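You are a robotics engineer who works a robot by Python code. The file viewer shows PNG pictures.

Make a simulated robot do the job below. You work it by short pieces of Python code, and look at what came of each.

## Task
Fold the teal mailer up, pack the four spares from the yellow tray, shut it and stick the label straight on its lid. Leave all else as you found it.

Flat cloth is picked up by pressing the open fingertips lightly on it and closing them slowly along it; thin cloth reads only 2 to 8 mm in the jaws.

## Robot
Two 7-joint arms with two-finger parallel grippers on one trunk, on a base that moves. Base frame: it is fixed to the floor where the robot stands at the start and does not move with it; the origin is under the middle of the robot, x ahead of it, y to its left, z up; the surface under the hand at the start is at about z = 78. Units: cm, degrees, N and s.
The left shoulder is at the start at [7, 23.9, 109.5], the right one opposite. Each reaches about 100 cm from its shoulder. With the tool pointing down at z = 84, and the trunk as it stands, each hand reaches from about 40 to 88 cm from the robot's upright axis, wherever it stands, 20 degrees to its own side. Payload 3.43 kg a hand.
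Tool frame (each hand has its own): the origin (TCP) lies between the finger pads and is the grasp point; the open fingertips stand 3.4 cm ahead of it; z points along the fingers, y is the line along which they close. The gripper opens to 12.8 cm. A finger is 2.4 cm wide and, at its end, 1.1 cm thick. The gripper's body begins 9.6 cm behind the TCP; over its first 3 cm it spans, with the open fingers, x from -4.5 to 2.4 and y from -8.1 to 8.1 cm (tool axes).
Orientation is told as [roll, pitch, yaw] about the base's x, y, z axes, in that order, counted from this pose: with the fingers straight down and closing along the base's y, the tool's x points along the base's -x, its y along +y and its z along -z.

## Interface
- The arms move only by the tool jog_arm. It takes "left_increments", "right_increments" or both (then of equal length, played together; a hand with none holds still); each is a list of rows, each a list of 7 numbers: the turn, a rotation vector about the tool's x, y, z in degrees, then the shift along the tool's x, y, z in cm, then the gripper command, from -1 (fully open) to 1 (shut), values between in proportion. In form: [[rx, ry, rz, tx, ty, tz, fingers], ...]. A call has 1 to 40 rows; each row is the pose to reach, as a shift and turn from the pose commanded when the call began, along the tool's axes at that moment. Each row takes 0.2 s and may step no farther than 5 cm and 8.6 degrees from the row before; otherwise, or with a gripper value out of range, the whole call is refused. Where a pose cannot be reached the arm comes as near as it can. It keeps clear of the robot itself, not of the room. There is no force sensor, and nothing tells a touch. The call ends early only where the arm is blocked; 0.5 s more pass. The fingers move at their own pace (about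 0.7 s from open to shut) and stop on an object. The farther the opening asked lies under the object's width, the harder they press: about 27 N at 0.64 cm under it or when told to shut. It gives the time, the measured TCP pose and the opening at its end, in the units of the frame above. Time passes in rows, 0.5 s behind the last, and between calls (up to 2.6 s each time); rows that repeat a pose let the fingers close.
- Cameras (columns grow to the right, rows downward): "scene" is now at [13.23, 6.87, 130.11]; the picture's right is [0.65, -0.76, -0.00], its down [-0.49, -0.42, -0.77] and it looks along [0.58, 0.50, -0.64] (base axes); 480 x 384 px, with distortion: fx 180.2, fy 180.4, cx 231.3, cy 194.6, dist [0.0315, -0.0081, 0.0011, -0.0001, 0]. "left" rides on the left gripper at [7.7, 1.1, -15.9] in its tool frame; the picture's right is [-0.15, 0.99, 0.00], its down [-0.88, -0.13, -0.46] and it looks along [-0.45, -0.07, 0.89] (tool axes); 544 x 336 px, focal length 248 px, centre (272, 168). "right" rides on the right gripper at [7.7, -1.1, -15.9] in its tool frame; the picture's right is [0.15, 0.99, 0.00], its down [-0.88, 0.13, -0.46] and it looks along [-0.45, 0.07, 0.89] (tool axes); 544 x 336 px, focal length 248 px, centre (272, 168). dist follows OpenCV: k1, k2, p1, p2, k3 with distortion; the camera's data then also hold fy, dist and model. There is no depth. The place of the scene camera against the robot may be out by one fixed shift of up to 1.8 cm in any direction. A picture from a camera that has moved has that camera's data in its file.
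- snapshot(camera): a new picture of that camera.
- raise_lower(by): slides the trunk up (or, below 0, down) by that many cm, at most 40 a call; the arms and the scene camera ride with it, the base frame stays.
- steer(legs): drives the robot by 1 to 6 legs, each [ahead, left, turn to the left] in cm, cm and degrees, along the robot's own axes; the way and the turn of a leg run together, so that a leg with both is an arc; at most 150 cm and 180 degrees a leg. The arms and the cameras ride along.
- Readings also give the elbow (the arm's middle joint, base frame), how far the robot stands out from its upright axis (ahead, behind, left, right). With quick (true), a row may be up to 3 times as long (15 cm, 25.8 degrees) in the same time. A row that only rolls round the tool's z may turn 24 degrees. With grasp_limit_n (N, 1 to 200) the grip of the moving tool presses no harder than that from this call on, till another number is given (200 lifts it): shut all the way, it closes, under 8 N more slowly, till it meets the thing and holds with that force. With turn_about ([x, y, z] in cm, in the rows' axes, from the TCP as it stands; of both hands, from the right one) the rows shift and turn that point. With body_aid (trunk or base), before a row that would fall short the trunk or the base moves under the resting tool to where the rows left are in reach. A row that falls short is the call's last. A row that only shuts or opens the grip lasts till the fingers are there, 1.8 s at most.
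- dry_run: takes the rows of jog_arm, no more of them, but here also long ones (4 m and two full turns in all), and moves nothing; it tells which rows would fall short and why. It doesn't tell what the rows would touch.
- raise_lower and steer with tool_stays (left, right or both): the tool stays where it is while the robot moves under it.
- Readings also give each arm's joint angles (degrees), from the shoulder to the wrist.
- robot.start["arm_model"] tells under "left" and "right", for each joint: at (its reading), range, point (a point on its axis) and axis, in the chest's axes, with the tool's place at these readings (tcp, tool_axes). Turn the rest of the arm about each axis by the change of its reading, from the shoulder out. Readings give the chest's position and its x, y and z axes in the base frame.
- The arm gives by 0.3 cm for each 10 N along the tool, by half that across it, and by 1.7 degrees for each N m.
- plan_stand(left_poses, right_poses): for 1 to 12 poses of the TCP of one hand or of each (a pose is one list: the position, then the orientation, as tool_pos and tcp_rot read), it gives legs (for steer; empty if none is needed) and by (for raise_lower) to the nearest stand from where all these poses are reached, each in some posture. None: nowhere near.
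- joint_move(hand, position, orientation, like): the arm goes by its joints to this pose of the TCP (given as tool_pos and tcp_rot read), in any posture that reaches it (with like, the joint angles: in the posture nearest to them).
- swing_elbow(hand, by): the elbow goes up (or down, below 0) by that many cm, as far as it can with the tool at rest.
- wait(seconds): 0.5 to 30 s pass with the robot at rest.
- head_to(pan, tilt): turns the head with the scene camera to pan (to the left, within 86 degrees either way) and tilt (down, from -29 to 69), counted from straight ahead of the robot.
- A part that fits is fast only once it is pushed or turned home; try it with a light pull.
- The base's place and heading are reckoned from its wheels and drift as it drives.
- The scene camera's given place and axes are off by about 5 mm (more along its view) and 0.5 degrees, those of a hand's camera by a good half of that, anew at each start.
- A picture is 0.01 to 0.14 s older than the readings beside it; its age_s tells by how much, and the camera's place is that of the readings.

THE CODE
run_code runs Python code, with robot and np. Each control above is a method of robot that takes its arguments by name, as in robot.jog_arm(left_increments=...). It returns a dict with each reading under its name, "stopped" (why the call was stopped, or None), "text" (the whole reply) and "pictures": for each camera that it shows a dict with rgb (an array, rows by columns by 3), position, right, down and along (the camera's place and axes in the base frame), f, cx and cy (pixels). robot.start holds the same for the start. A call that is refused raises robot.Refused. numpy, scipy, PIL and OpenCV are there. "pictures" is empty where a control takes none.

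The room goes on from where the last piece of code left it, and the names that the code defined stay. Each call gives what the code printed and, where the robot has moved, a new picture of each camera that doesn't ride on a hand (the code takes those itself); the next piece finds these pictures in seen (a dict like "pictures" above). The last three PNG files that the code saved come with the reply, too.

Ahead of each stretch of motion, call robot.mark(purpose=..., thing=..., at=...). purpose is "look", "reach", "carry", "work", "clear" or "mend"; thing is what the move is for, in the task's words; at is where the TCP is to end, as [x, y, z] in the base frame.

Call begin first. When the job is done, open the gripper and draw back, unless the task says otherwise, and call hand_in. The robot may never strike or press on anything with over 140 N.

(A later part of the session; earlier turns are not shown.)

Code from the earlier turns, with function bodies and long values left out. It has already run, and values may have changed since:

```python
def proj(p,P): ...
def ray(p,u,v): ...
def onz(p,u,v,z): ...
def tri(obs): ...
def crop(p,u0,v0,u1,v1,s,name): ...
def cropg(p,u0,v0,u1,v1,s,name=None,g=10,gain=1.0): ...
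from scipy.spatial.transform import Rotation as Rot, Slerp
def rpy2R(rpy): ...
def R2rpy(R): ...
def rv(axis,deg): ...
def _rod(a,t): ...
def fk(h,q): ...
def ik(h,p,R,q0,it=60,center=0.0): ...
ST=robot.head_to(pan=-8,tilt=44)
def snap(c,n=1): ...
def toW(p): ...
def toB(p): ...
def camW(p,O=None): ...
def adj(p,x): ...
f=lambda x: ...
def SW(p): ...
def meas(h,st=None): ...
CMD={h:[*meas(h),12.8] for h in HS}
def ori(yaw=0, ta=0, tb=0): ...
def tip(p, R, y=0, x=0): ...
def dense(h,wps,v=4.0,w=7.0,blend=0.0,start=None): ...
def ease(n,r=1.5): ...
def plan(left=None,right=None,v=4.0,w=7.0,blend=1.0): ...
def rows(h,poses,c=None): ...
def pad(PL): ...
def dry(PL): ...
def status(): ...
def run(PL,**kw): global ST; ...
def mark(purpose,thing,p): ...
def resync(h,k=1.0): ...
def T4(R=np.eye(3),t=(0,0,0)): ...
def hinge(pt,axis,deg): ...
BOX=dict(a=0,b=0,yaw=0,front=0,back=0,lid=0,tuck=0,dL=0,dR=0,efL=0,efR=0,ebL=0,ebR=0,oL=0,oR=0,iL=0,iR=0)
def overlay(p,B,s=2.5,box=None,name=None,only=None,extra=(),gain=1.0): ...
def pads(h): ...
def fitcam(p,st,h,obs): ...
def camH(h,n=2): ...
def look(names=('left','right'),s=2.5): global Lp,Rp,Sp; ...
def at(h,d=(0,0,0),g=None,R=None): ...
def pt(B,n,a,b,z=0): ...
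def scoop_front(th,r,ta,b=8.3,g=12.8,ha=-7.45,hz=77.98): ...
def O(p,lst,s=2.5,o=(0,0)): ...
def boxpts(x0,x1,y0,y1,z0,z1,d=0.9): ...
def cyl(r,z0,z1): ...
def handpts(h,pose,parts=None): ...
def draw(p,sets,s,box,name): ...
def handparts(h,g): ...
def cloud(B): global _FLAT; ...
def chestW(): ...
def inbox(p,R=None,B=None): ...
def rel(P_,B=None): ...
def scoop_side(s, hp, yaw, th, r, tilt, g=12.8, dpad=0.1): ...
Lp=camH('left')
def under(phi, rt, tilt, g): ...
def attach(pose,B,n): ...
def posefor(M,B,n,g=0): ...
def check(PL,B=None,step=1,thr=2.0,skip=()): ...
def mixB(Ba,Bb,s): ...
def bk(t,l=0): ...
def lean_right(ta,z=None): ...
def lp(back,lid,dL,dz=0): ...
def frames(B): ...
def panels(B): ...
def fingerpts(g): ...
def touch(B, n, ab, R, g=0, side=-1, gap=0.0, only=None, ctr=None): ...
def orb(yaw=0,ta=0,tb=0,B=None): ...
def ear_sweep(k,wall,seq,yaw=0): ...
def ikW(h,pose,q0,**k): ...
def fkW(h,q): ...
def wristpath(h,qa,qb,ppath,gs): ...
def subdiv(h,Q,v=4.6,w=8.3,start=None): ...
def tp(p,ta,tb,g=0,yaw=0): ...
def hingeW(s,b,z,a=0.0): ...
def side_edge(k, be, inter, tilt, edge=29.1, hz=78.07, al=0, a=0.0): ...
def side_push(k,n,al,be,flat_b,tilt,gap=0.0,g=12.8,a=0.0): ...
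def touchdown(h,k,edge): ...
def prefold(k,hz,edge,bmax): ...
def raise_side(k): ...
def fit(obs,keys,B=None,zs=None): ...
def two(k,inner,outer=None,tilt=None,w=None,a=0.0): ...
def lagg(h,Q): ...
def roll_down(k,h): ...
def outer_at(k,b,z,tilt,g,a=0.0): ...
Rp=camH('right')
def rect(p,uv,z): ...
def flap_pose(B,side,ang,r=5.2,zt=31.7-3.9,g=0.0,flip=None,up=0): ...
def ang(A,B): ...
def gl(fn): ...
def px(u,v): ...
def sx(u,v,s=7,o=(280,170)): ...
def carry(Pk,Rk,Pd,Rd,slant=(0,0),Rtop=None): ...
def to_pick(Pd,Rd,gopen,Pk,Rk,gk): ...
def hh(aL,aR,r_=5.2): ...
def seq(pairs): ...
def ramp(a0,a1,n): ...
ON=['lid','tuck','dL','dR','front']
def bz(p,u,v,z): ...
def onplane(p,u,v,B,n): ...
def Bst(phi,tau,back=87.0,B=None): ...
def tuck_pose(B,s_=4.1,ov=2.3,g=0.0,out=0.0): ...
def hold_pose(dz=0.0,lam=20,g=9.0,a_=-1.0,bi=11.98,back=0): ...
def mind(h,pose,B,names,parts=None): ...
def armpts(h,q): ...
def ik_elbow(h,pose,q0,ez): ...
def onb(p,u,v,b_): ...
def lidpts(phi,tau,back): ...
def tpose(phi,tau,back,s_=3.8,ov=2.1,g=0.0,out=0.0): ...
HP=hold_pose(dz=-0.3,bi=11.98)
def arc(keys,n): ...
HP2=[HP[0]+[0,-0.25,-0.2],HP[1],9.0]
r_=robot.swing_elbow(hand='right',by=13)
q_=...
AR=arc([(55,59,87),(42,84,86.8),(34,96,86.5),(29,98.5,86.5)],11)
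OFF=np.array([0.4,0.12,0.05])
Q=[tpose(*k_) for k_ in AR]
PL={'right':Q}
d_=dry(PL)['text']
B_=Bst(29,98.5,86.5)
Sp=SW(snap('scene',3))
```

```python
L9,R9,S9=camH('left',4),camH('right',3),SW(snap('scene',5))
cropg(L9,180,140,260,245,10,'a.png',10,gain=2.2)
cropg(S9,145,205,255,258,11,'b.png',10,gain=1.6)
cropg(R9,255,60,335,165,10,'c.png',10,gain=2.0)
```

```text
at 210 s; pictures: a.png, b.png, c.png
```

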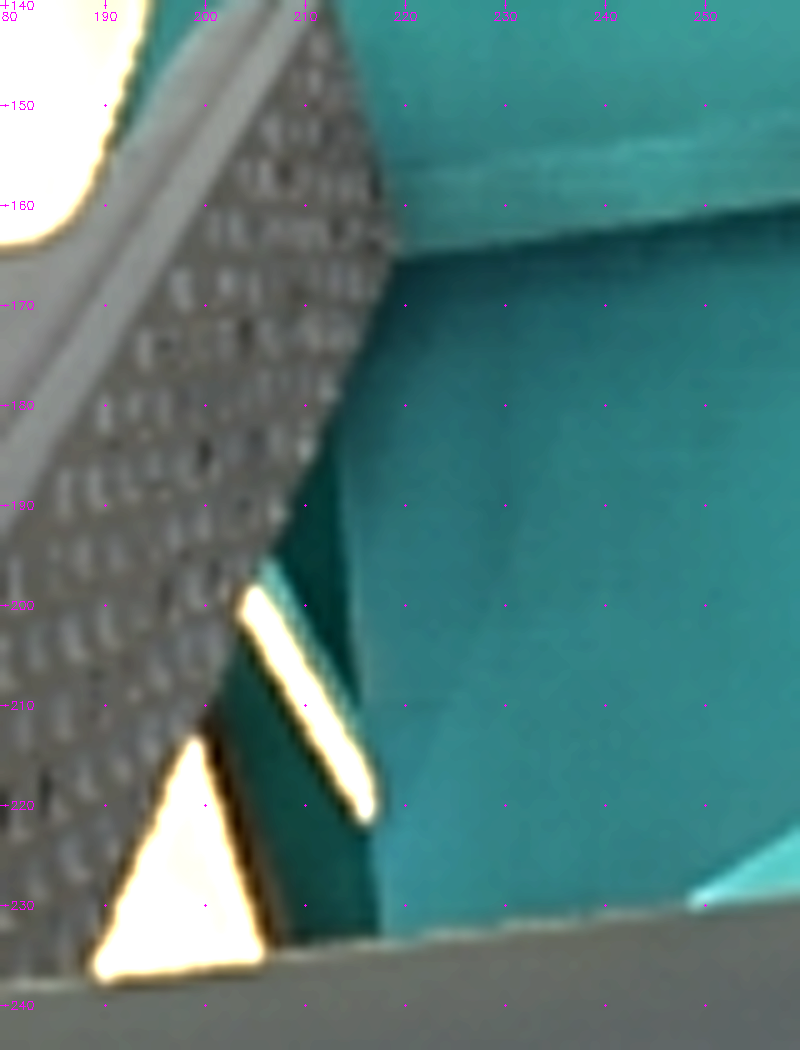

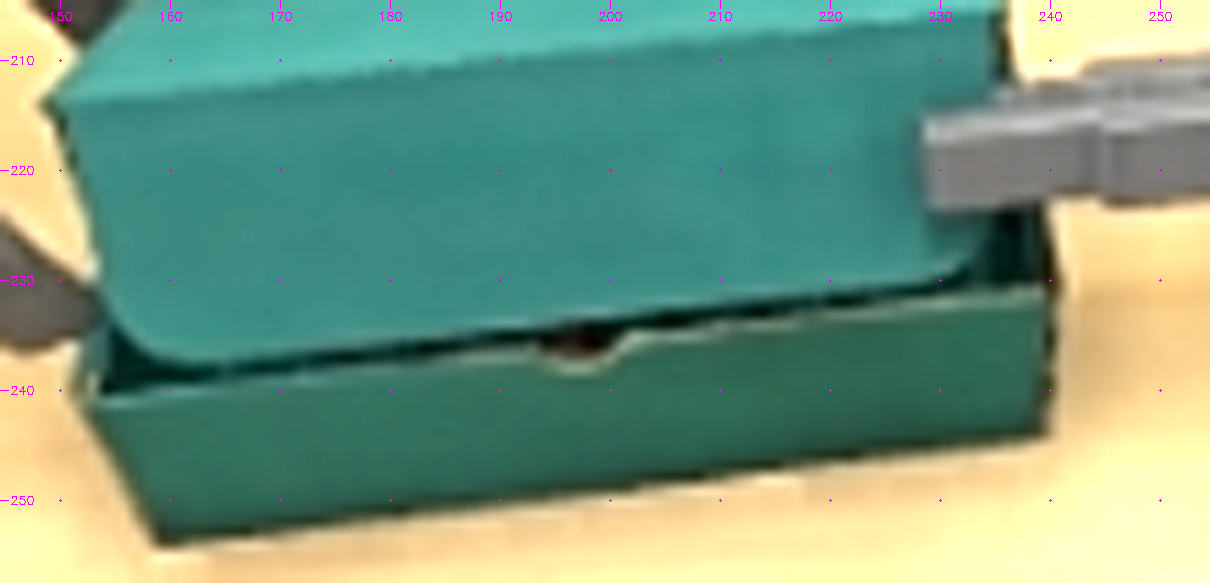

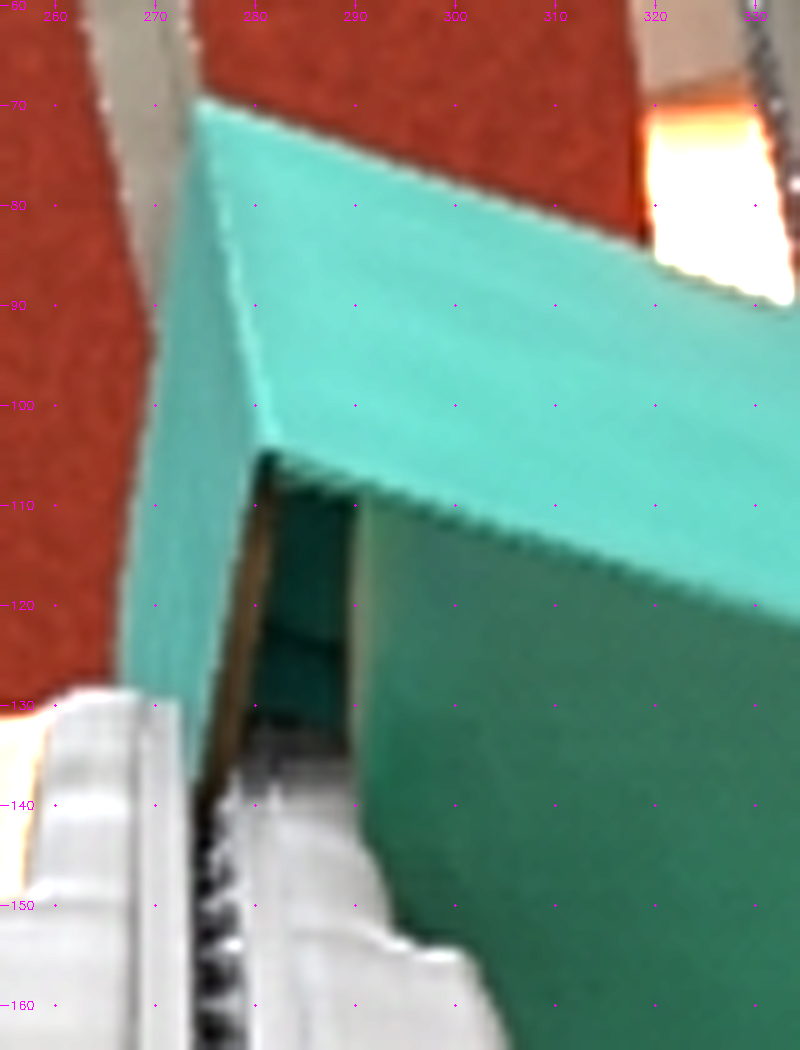

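```python
def plane(p,a,b):
    o_=np.array(p['position']); A_=onz(p,*a,70.0)-o_; B_=onz(p,*b,70.0)-o_
    n_=np.cross(A_,B_); n_/=np.linalg.norm(n_); return n_,n_@o_
def line_at(pl,b_):
    A_=np.array([pl[0][0],pl[1][0],[0,1,0]]); return np.round(rel(np.linalg.solve(A_,[pl[0][1],pl[1][1],b_+BOX['b']])),2)
tk=[plane(L9,(203.5,201),(216,222)),plane(S9,(163,237.8),(229,229.8))]
fw=[plane(L9,(205.5,198),(217,217.5)),plane(S9,(155,240.8),(238,231.0))]
for b_ in (8,4,0): print(b_,line_at(tk,b_),line_at(fw,b_))
print([bz(L9,u,v,86.35) for u,v in [(205.5,198),(217,217.5),(207,195.5)]])
pm,Rm_=meas('right'); T_=tip(pm,Rm_); print('hand: grip centre',rel(T_).round(2),'tip by hand',rel(T_-3.3*Rm_[:,0]).round(2))
print('crease by R9',onb(R9,281.5,104.5,-11.3),onb(R9,275,69.5,11.3))
print('box corners R9',bz(R9,*px(1237,434),86.5), 'L9',bz(L9,*px(964,335),86.5),bz(L9,*px(508,272),78.1),bz(L9,*px(890,211),78.1))
```

```text
8 [-8.58  7.94 86.98] [-8.69  7.94 86.18]
4 [-8.51  3.94 86.99] [-8.62  3.94 86.15]
0 [-8.45 -0.06 87.  ] [-8.55 -0.06 86.12]
[array([-8.58,  7.2 , 86.35]), array([-8.49,  3.4 , 86.35]), array([-8.3 ,  7.57, 86.35])]
hand: grip centre [ -6.64 -15.86  90.85] tip by hand [ -7.83 -15.85  87.77]
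crease by R9 [ -5.26 -11.3   94.33] [-5.55 11.3  94.43]
box corners R9 [  8.71 -12.76  86.5 ] L9 [ 8.2 12.9 86.5] [-8.25 12.4  78.1 ] [ 8.25 12.67 78.1 ]
at 210 s; pictures: none, as the robot has not moved
```

```python
cropg(R9,430,150,510,262,9,'a.png',10,gain=2.0)
cropg(L9,335,75,400,165,10,'b.png',10,gain=2.0)
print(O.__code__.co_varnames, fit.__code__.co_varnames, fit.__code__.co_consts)
```

```text
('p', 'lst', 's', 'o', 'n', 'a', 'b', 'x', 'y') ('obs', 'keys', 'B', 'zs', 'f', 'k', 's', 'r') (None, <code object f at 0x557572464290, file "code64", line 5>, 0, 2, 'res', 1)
at 210 s; pictures: a.png, b.png
```

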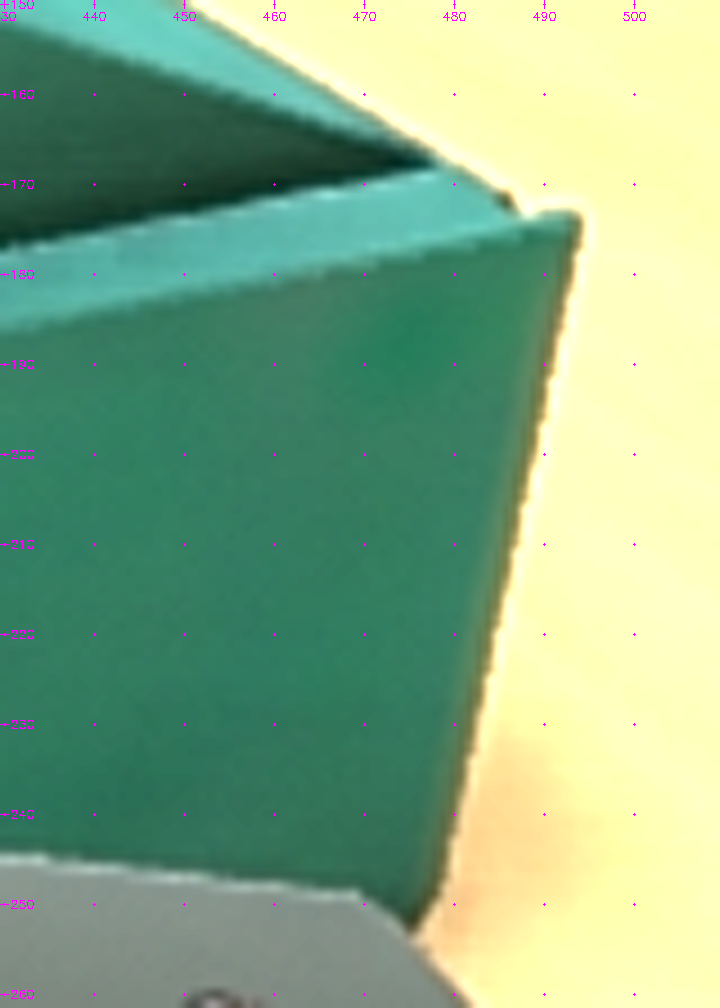

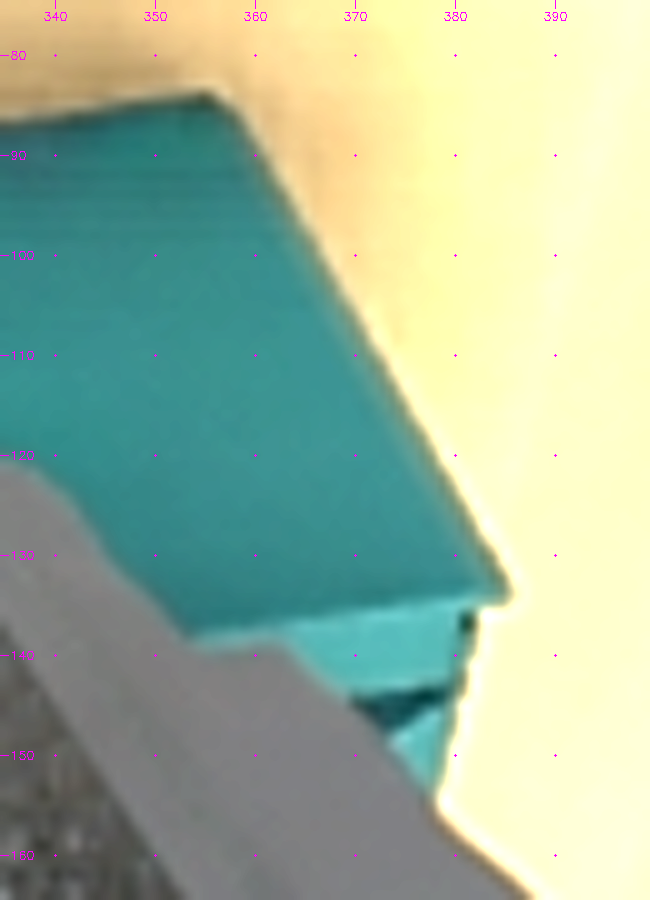

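```python
for z_ in (0,0.3): print(z_,bz(R9,494.3,174,86.5+z_),bz(R9,478.5,248.5,78.15+z_),bz(R9,430,186,86.5+z_))
print(bz(L9,386,134.5,86.5),bz(L9,357,84,78.1))
print(CMD['right'][0],CMD['left'][0])
print(np.degrees(Rot.from_matrix(meas('right')[1]@CMD['right'][1].T).as_rotvec()).round(2))
```

```text
0 [  8.64 -12.84  86.5 ] [  9.3  -12.04  78.15] [  4.19 -12.9   86.5 ]
0.3 [  8.3  -13.24  86.8 ] [  9.09 -12.29  78.45] [  3.95 -13.3   86.8 ]
[ 8.27 12.8  86.5 ] [ 8.39 12.66 78.1 ]
[-8.9  -8.73 90.56] [-3.52 17.58 89.03]
[0.15 0.6  0.22]
at 210 s; pictures: none, as the robot has not moved
```

```python
HP3=[HP2[0]+[0,-0.15,-0.35],HP[1],9.0]
def tp2(phi,tau,off,dyaw=0.0,g=0.0,out=0.0,ov=2.1):
    q=tpose(phi,tau,86.5,g=g,out=out,ov=ov); T_=q[0]+2.4*q[1][:,2]
    Rz_=Rot.from_euler('z',dyaw,degrees=True).as_matrix(); R_=Rz_@q[1]
    return [T_-2.4*R_[:,2]+np.array(off),R_,g]
Q=[tp2(29,98.5,OFF),tp2(29,98.5,OFF),tp2(28.6,98.5,[0.62,0.12,0.05],-0.3),tp2(28.1,98.5,[0.85,0.12,0.05],-0.6),tp2(27.6,98.5,[1.05,0.12,0.05],-0.9)]
mark('work','tuck flap, brought inside the front wall',Q[-1][0])
run({'right':Q,'left':[HP3]*5})
L10,R10,S10=camH('left',4),camH('right',3),SW(snap('scene',5))
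cropg(L10,180,75,400,245,5,'a.png',10,gain=2.0)
cropg(S10,145,185,255,258,11,'b.png',10,gain=1.6)
cropg(R10,255,60,510,262,5,'c.png',10,gain=2.0)
```

```text
["left joints allow a turn about the tool's z of: [140.0, -200.0]", "right joints allow a turn about the tool's z of: [320.0, -130.0]"]
left p [-3.59 17.73 89.25] err [-0.07  0.31  0.57] rot err [ 0.4 -0.1  0.6] w 8.99 q [ 100   52 -103  120  100  -64  -25] elb [-20.  55. 116.]
right p [-9.07 -9.02 90.43] err [-0.68 -0.28  0.24] rot err [0.2 0.1 1. ] w 0.2 q [ 56  60 -84 120  -5  30 -95] elb [-28. -60.  99.]
t 211.0 chest z 111.77
at 211 s; pictures: scene, a.png, b.png, c.png
```

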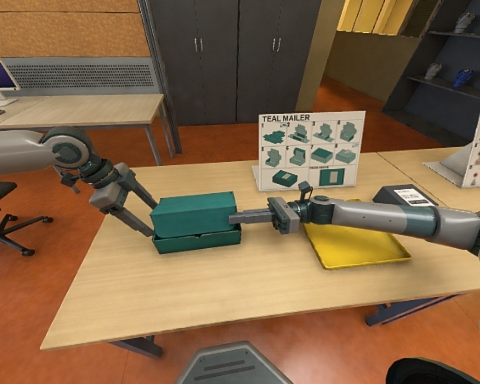

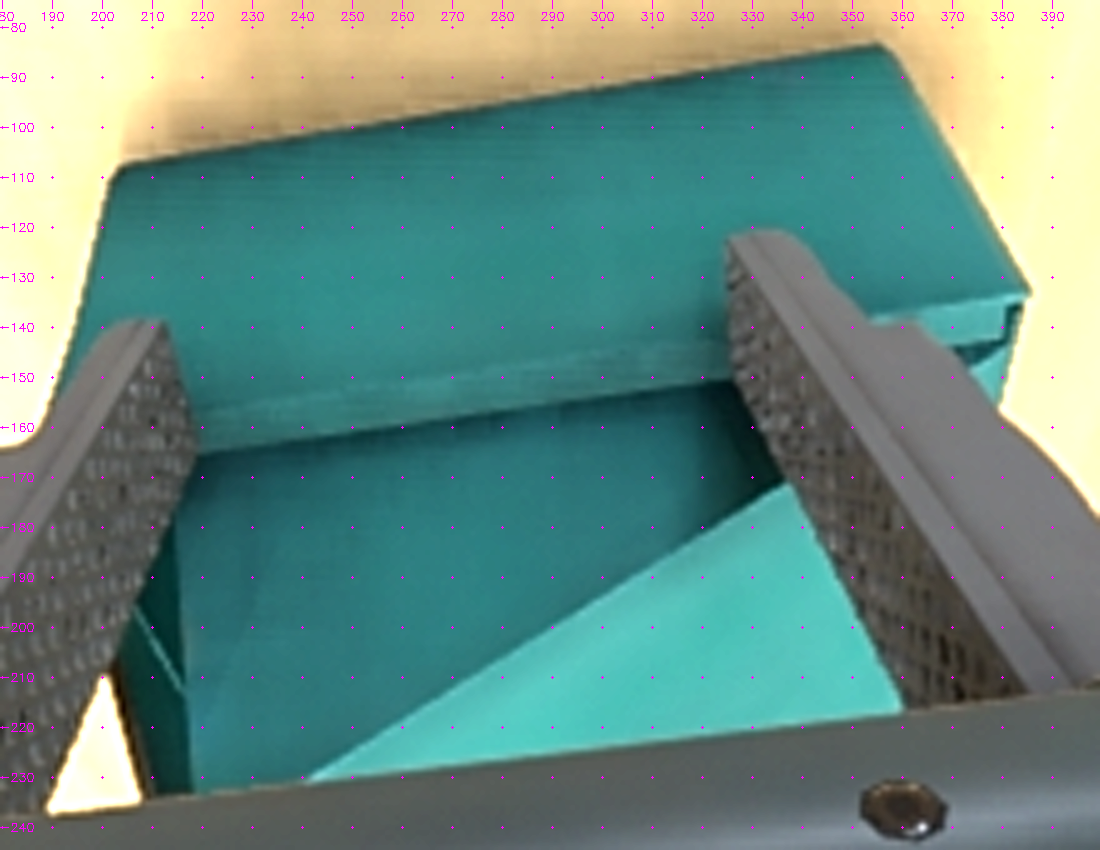

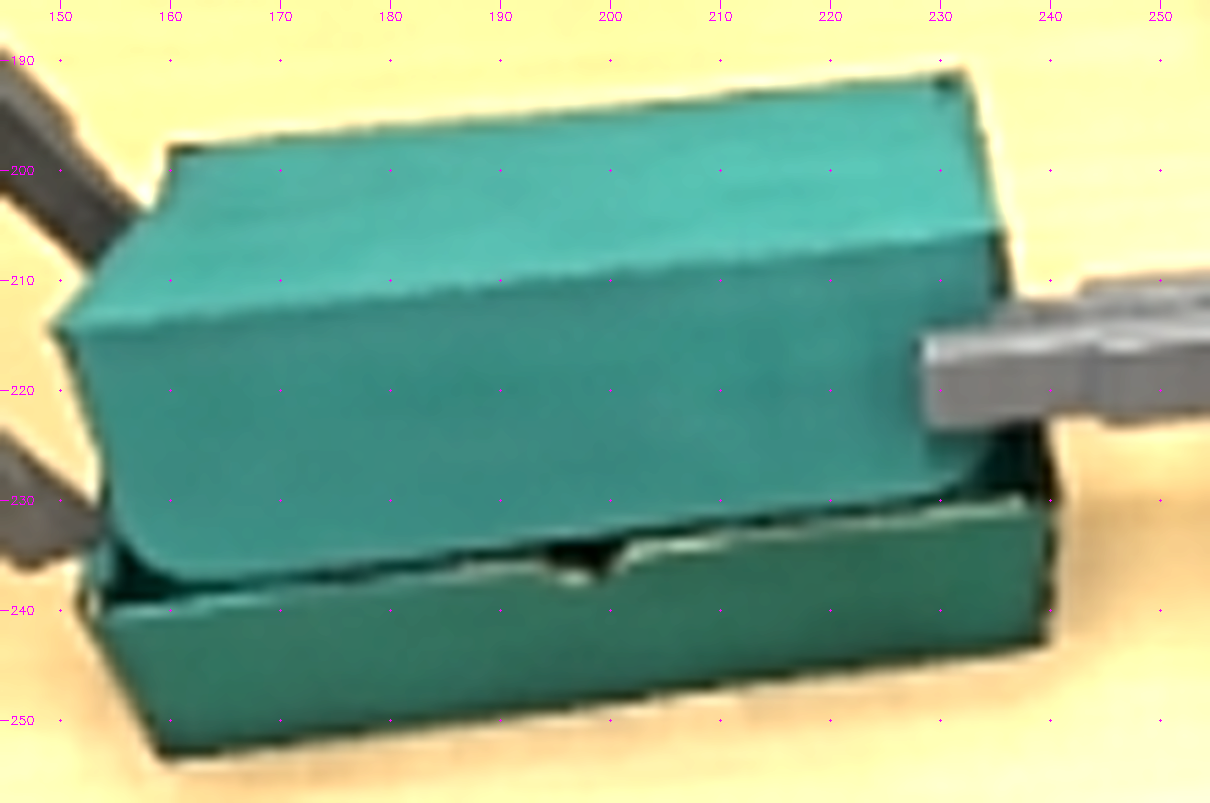

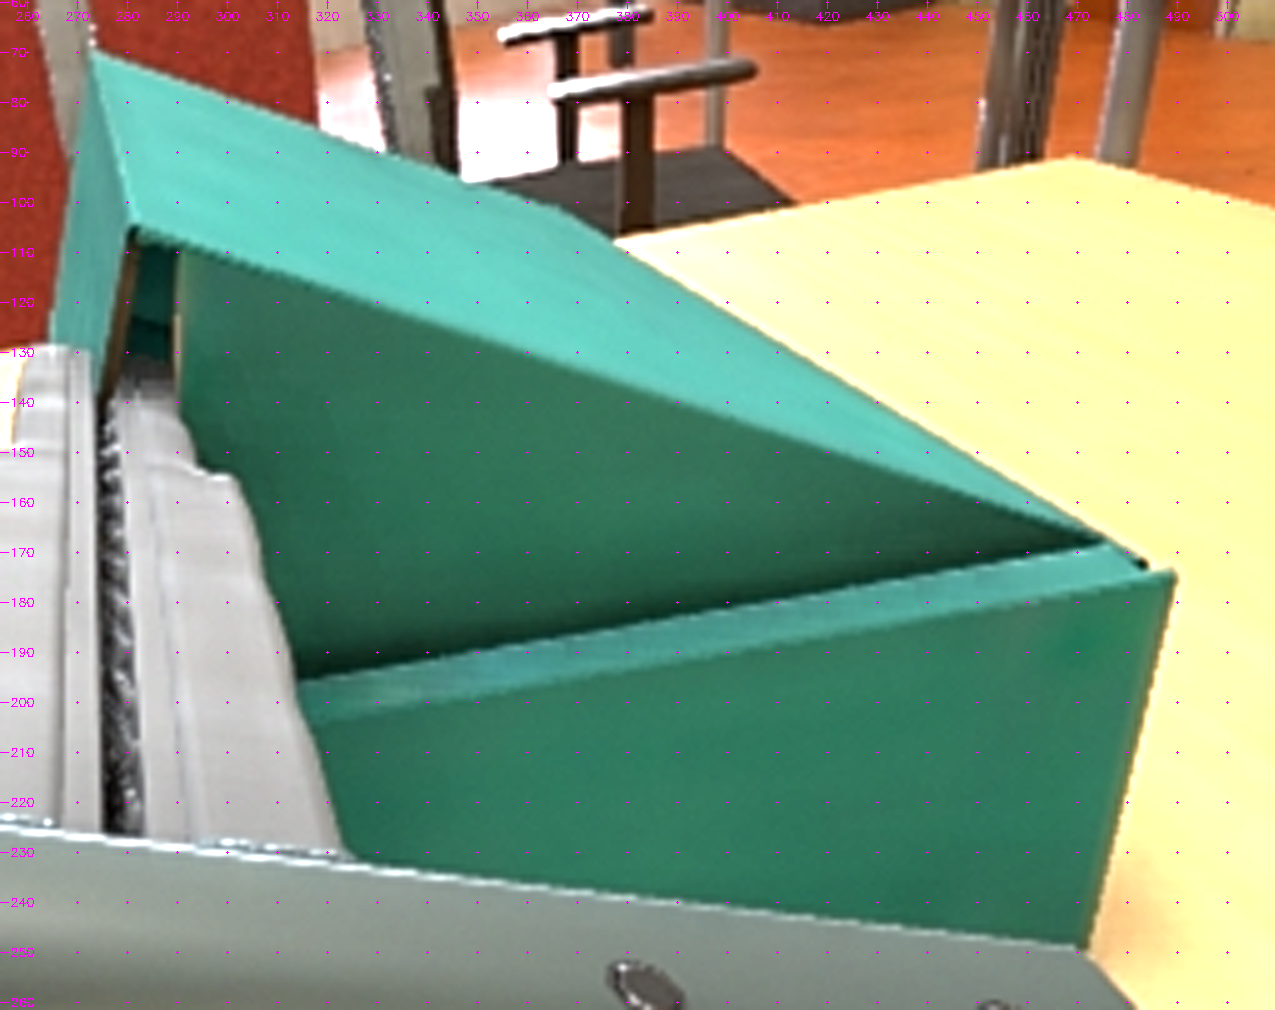

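```python
Q=[tp2(27.6,99.0,[1.25,0.12,0.05],-0.9),tp2(27.6,99.5,[1.5,0.12,0.05],-0.9)]
run({'right':Q})
L11,R11,S11=camH('left',4),camH('right',3),SW(snap('scene',5))
cropg(L11,180,140,260,245,10,'a.png',10,gain=2.4)
cropg(S11,145,185,255,258,11,'b.png',10,gain=1.6)
cropg(R11,255,60,510,262,5,'c.png',10,gain=2.0)
```

```text
["right joints allow a turn about the tool's z of: [320.0, -130.0]"]
left p [-3.57 17.73 89.25] err [-0.05  0.3   0.57] rot err [ 0.3 -0.2  0.8] w 8.97 q [ 100   52 -103  120  100  -64  -25] elb [-20.  55. 116.]
right p [-8.58 -9.18 90.31] err [-0.71 -0.45  0.14] rot err [0.3 0.2 1.1] w 0.2 q [ 58  60 -86 119  -3  31 -97] elb [-27. -60.  99.]
t 211.9 chest z 111.66
at 212 s; pictures: scene, a.png, b.png, c.png
```

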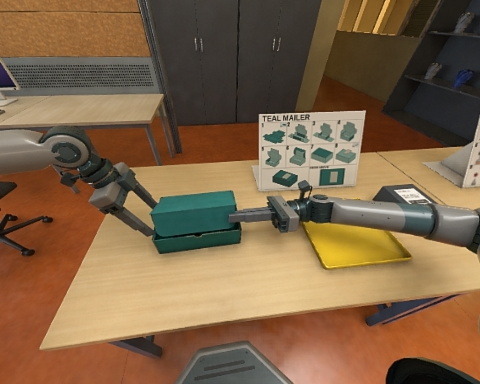

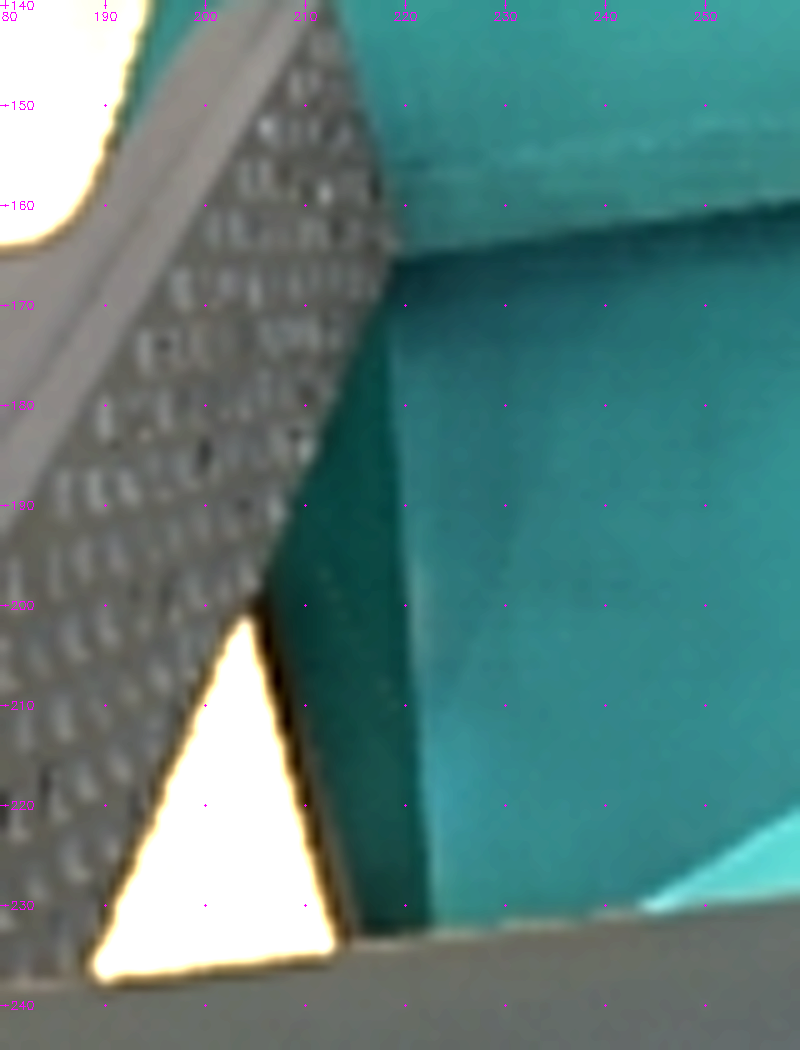

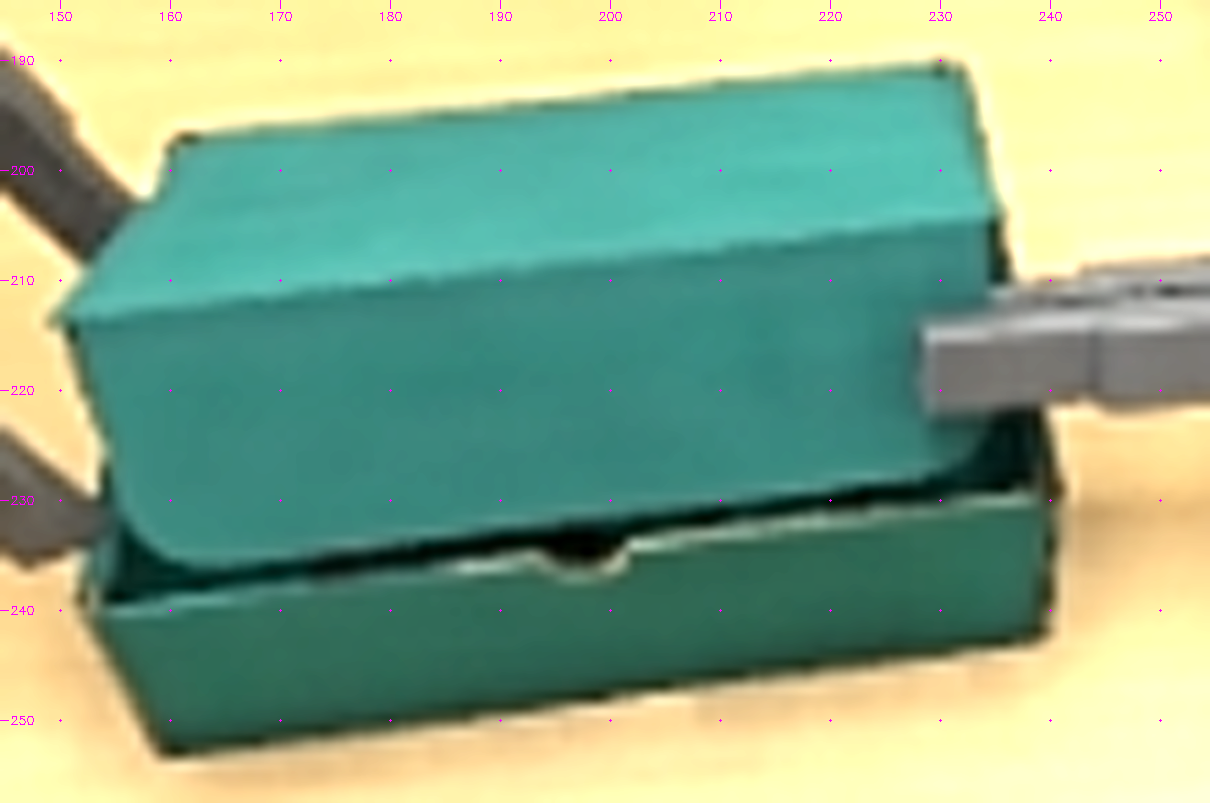

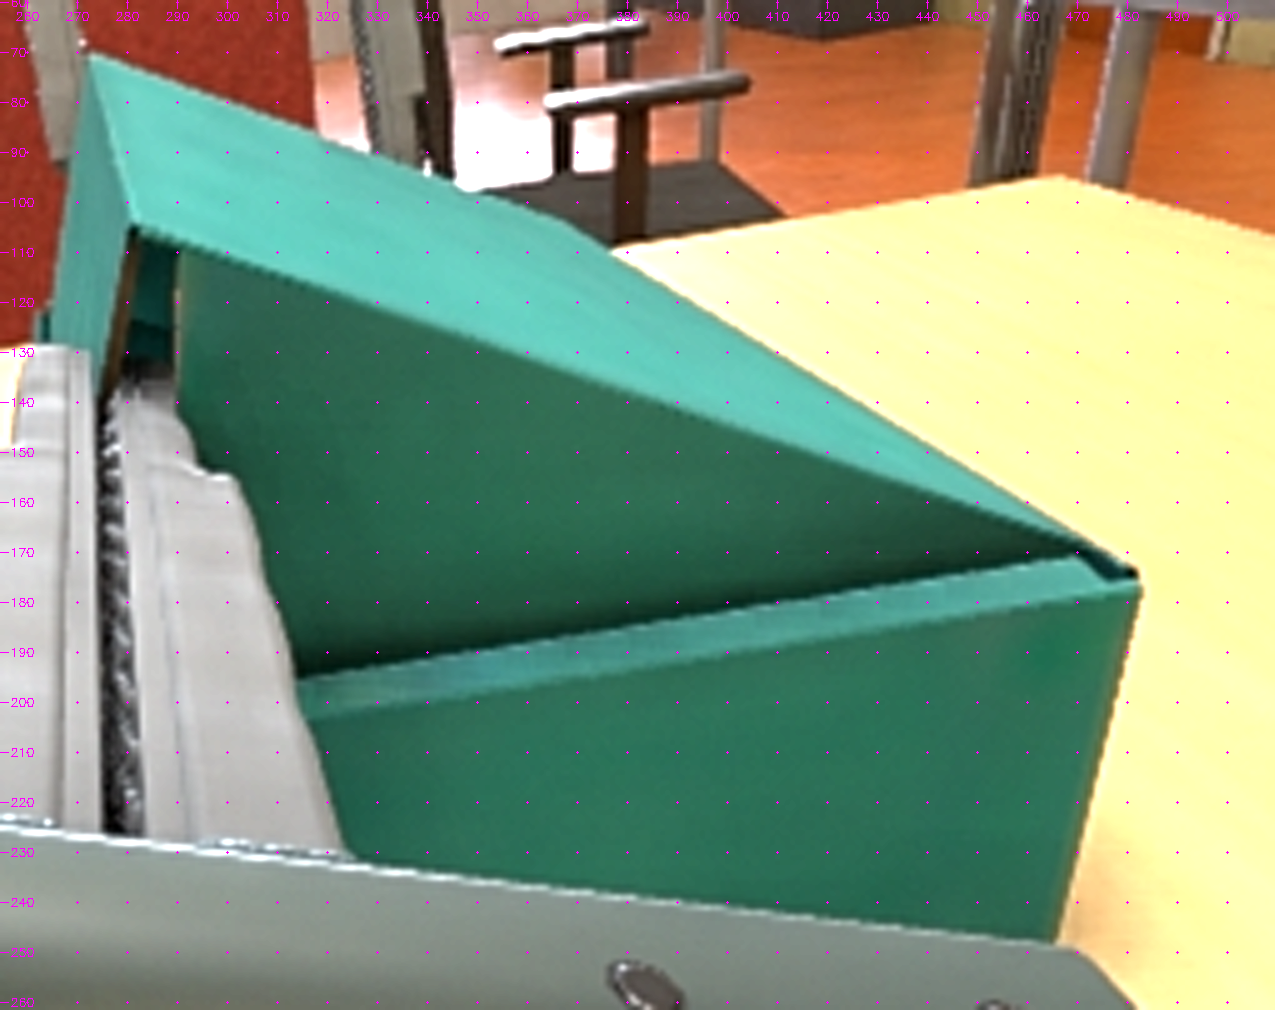

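```python
O2=[1.5,0.12,0.05]
Q=[tp2(ph,ta_,O2,-0.9) for ph,ta_ in [(26.6,99.5),(25,99.5),(23.2,99.5),(21.5,99),(20.4,98.2),(19.9,97.8)]]
mark('work','tuck flap, into the front wall',Q[-1][0])
run({'right':Q})
L12,R12,S12=camH('left',4),camH('right',3),SW(snap('scene',5))
cropg(L12,180,75,400,245,5,'a.png',10,gain=2.0)
cropg(S12,145,185,255,258,11,'b.png',10,gain=1.6)
cropg(R12,245,60,510,262,5,'c.png',10,gain=2.0)
```

```text
["right joints allow a turn about the tool's z of: [330.0, -120.0]"]
left p [-3.57 17.72 89.25] err [-0.05  0.29  0.57] rot err [ 0.3 -0.2  0.8] w 8.97 q [ 100   52 -103  120  100  -64  -25] elb [-20.  55. 116.]
right p [-8.87 -9.03 88.3 ] err [-0.53 -0.3   0.19] rot err [ 0.4 -0.1  1. ] w 0.2 q [  54   59  -83  118   -5   32 -104] elb [-28. -60.  97.]
t 213.4 chest z 111.66
at 213 s; pictures: scene, a.png, b.png, c.png
```

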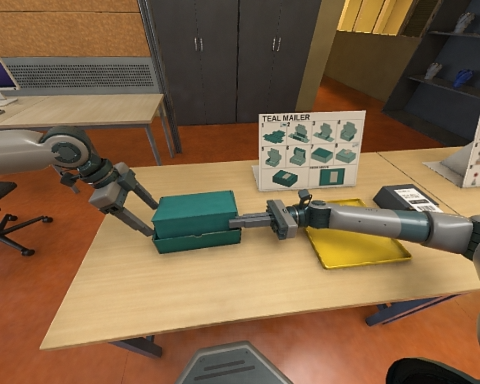

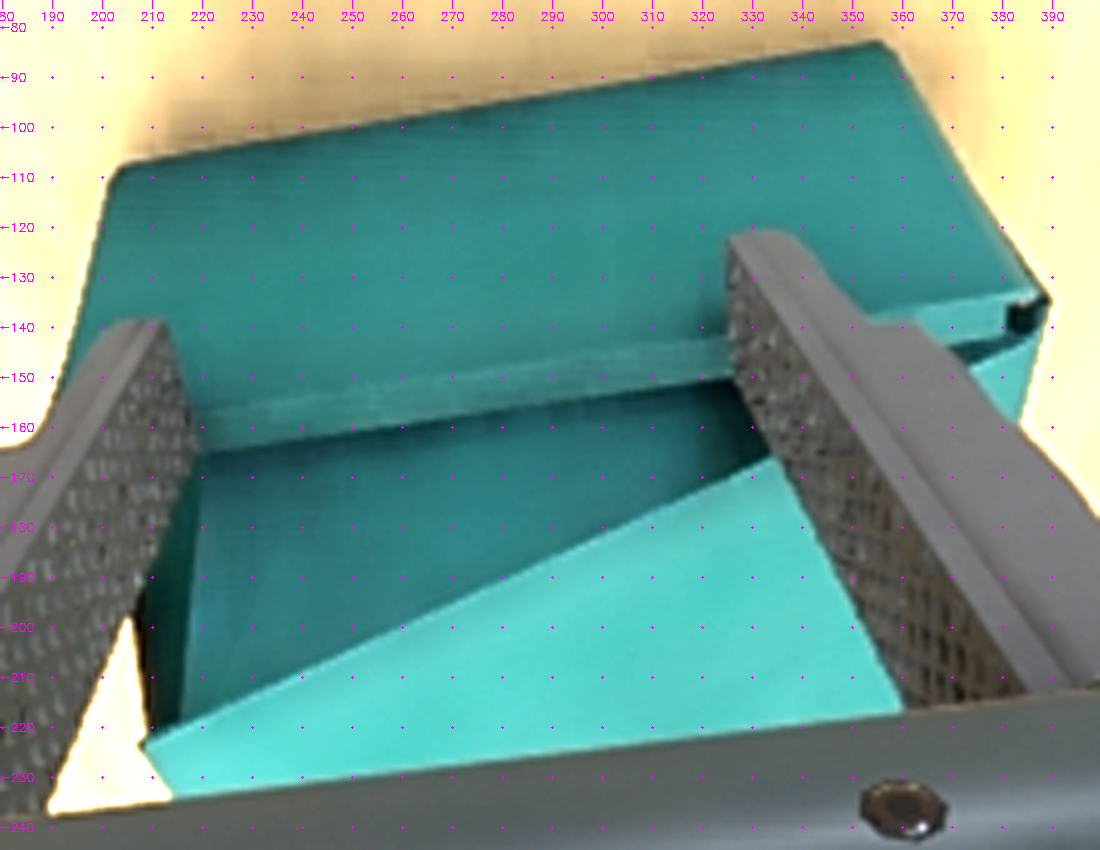

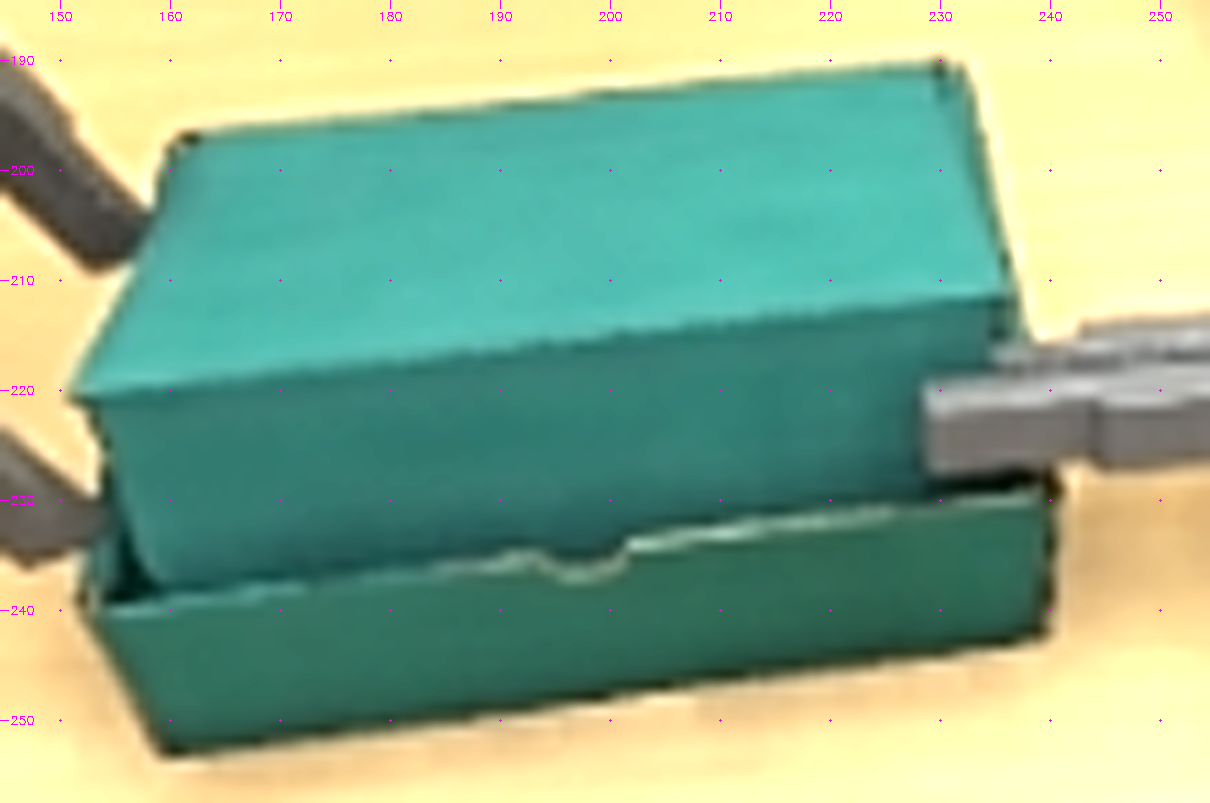

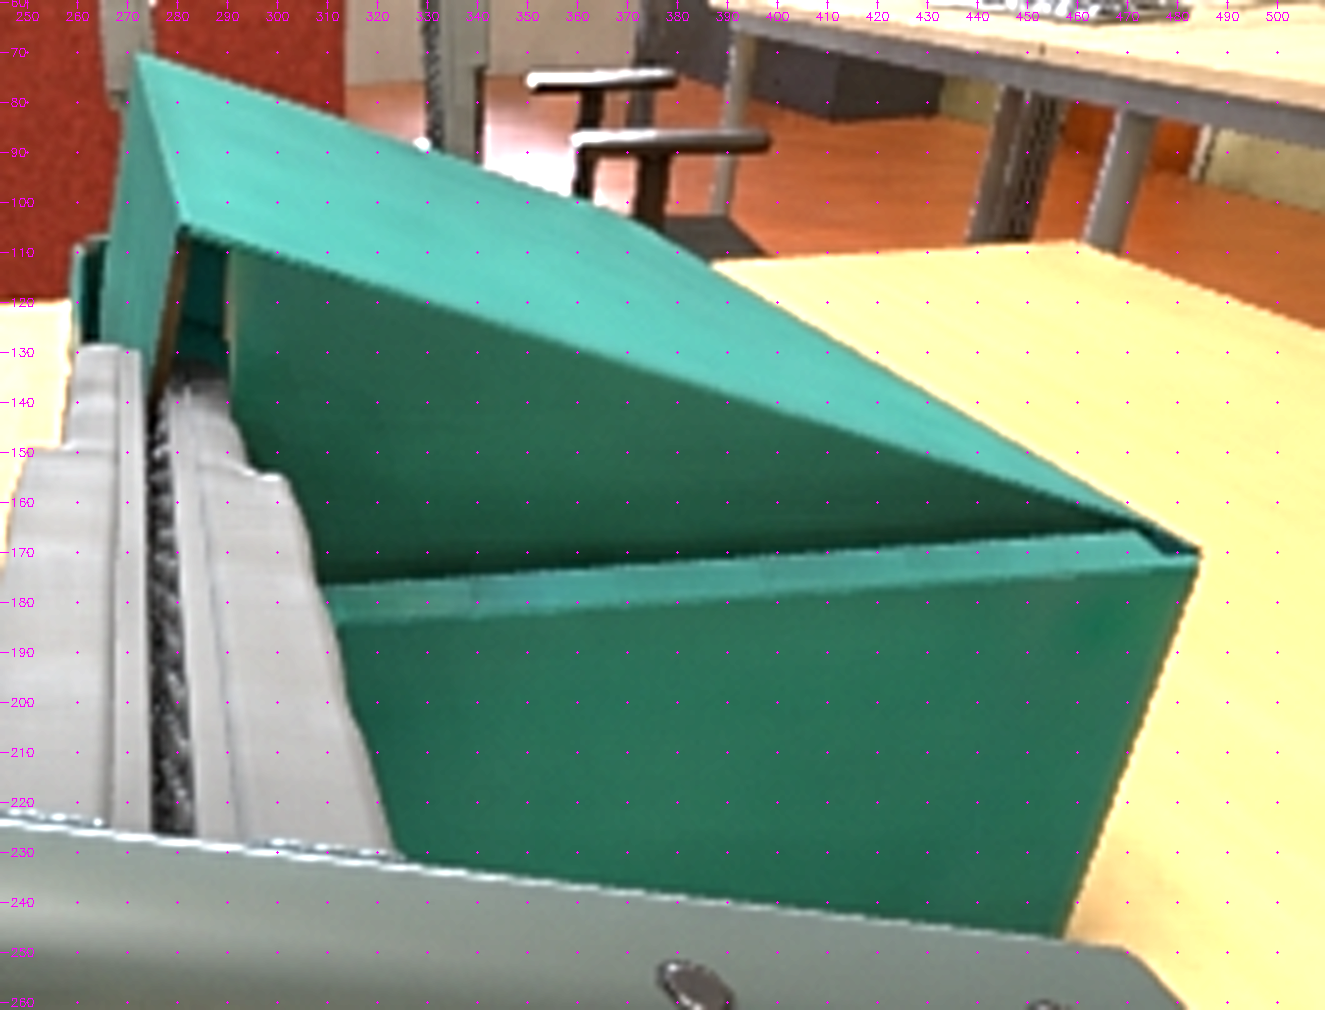

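```python
cL=tri([(L12,207.5,223.5),(R12,272,70.5),(S12,151,220.8)]); print('crease L',cL)
cR=tri([(R12,281.5,104.5),(S12,236,211.3)]); print('crease R',cR, inbox(onb(R12,281.5,104.5,-11.5)))
print('hinge L',onz(L12,387,142,86.55),'hinge R',onz(R12,472,163,86.55))
print('walls',onz(L12,386,134,86.5),onz(L12,203,107.5,78.1),onz(L12,356,83,78.1),onz(R12,484,172,86.5))
pm,Rm_=meas('right'); T_=tip(pm,Rm_); print('crease by hand',T_+3.8*Rm_[:,0])
```

```text
crease L (array([-8.7 , 14.61, 91.92]), [array([0.2, 1.1]), array([-0.8,  1.5]), array([-0.3, -0.7])])
crease R (array([-8.23, -8.23, 91.97]), [array([-3.5,  3.4]), array([-0.3, -1.1])]) [-7.98 -8.01 92.14]
hinge L [ 6.22 15.43 86.55] hinge R [ 6.78 -7.63 86.55]
walls [ 5.98 16.3  86.5 ] [-10.48  15.95  78.1 ] [ 6.   16.24 78.1 ] [ 6.67 -9.03 86.5 ]
crease by hand [ -8.1  -12.46  91.99]
at 213 s; pictures: none, as the robot has not moved
```

```python
BOX.update(a=-1.93,b=3.6,yaw=1.4,back=88.3,lid=71.3,tuck=97,dL=90,dR=90,front=86.7)
print(pt(BOX,'lid',32.3,11.3,-0.2),pt(BOX,'lid',32.3,-11.3,-0.2))
def hp_all(h,pose,parts=None):
    H_=handpts(h,pose,parts); return np.vstack(list(H_.values())) if isinstance(H_,dict) else H_
def on_plane_pose(h,xy,R_,P0,n_,g=0.0,press=0.0):
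    pose=[np.array([xy[0],xy[1],100.0])-3.4*R_[:,2],R_,g]
    d=(hp_all(h,pose)-P0)@n_; pose[0]=pose[0]-np.array([0,0,d.min()/n_[2]+press]); return pose
C_l=np.array([-8.65,14.7,92.0]); C_r=np.array([-8.1,-8.05,92.08]); H_l=np.array([6.15,15.0,86.6])
nl=np.cross(C_r-C_l,H_l-C_l); nl/=np.linalg.norm(nl); nl*=np.sign(nl[2]); print(nl)
RL=orb(-90,0,-6)
PP=on_plane_pose('left',(-5.3,9.2),RL,C_l,nl,press=0.05); print(PP[0])
c0=CMD['left']
PL=plan(left=[(c0[0]+[0,0.9,2.2],c0[1],9.0,1.6),(c0[0]+[-0.3,1.2,7.6],orb(-90,0,-17),4.0),(PP[0]+[0,3.5,4.2],orb(-90,0,-9),0.0),(PP[0]+[0,0,2.2],RL,0.0),(PP[0],RL,0.0,0.9)],v=3.2)
for i,q in enumerate(PL['left']): print(i,np.round(q[0],1),round(q[2],1),mind('left',q,BOX,['lid','dL','tuck','oL']))
check(PL,BOX,thr=3,skip=('lid','dL','tuck','oL','iL','efL','ebL','front'))
```

```text
[-8.82 14.74 92.09] [-8.27 -7.86 92.09]
[0.34 0.01 0.94]
[-5.31  9.56 94.7 ]
0 [-3.5 17.7 89.4] 9.0 {'lid': 0.83, 'dL': 0.44, 'tuck': 1.41, 'oL': 0.06}
1 [-3.6 18.2 91.3] 9.0 {'lid': 0.96, 'dL': 0.95, 'tuck': 1.56, 'oL': 1.9}
2 [-3.7 18.4 93.9] 6.1 {'lid': 1.38, 'dL': 1.37, 'tuck': 2.05, 'oL': 4.45}
3 [-4.1 17.4 96.3] 3.5 {'lid': 2.04, 'dL': 2.05, 'tuck': 2.53, 'oL': 6.52}
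4 [-4.7 15.1 97.8] 1.5 {'lid': 3.02, 'dL': 3.03, 'tuck': 3.35, 'oL': 7.87}
5 [-5.2 12.3 98. ] 0.0 {'lid': 3.2, 'dL': 3.69, 'tuck': 3.54, 'oL': 8.59}
6 [-5.3 10.3 97.1] 0.0 {'lid': 2.31, 'dL': 4.36, 'tuck': 2.85, 'oL': 8.66}
7 [-5.3  9.6 96. ] 0.0 {'lid': 1.31, 'dL': 4.62, 'tuck': 2.39, 'oL': 8.27}
8 [-5.3  9.6 95.1] 0.0 {'lid': 0.53, 'dL': 4.46, 'tuck': 2.33, 'oL': 7.64}
9 [-5.3  9.6 94.7] 0.0 {'lid': 0.19, 'dL': 4.42, 'tuck': 2.33, 'oL': 7.35}
end q {'left': (array([ 109,   34, -103,  119,  103,  -74,   -7]), array([-13.,  45., 123.]))}
at 213 s; pictures: none, as the robot has not moved
```

```python
mark('work','lid, held down',PP[0])
run(PL)
L13,R13,S13=camH('left',4),camH('right',3),SW(snap('scene',5))
cropg(L13,100,20,450,245,3.5,'a.png',20,gain=1.5)
cropg(S13,145,175,255,258,11,'b.png',10,gain=1.6)
cropg(R13,245,40,510,262,5,'c.png',10,gain=2.0)
```

```text
["left joints allow a turn about the tool's z of: [170.0, -200.0]"]
left p [-5.33  9.58 94.95] err [-0.02  0.02  0.25] rot err [ 0.1 -0.2  0.1] w 0.0 q [ 109   34 -103  121  103  -75   -5] elb [-13.  45. 123.]
right p [-8.64 -8.74 87.93] err [-0.29 -0.01 -0.18] rot err [0.1 0.6 0.2] w 0.2 q [  53   59  -83  118   -5   30 -104] elb [-27. -59.  97.]
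t 215.7 chest z 111.6
at 216 s; pictures: scene, a.png, b.png, c.png
```

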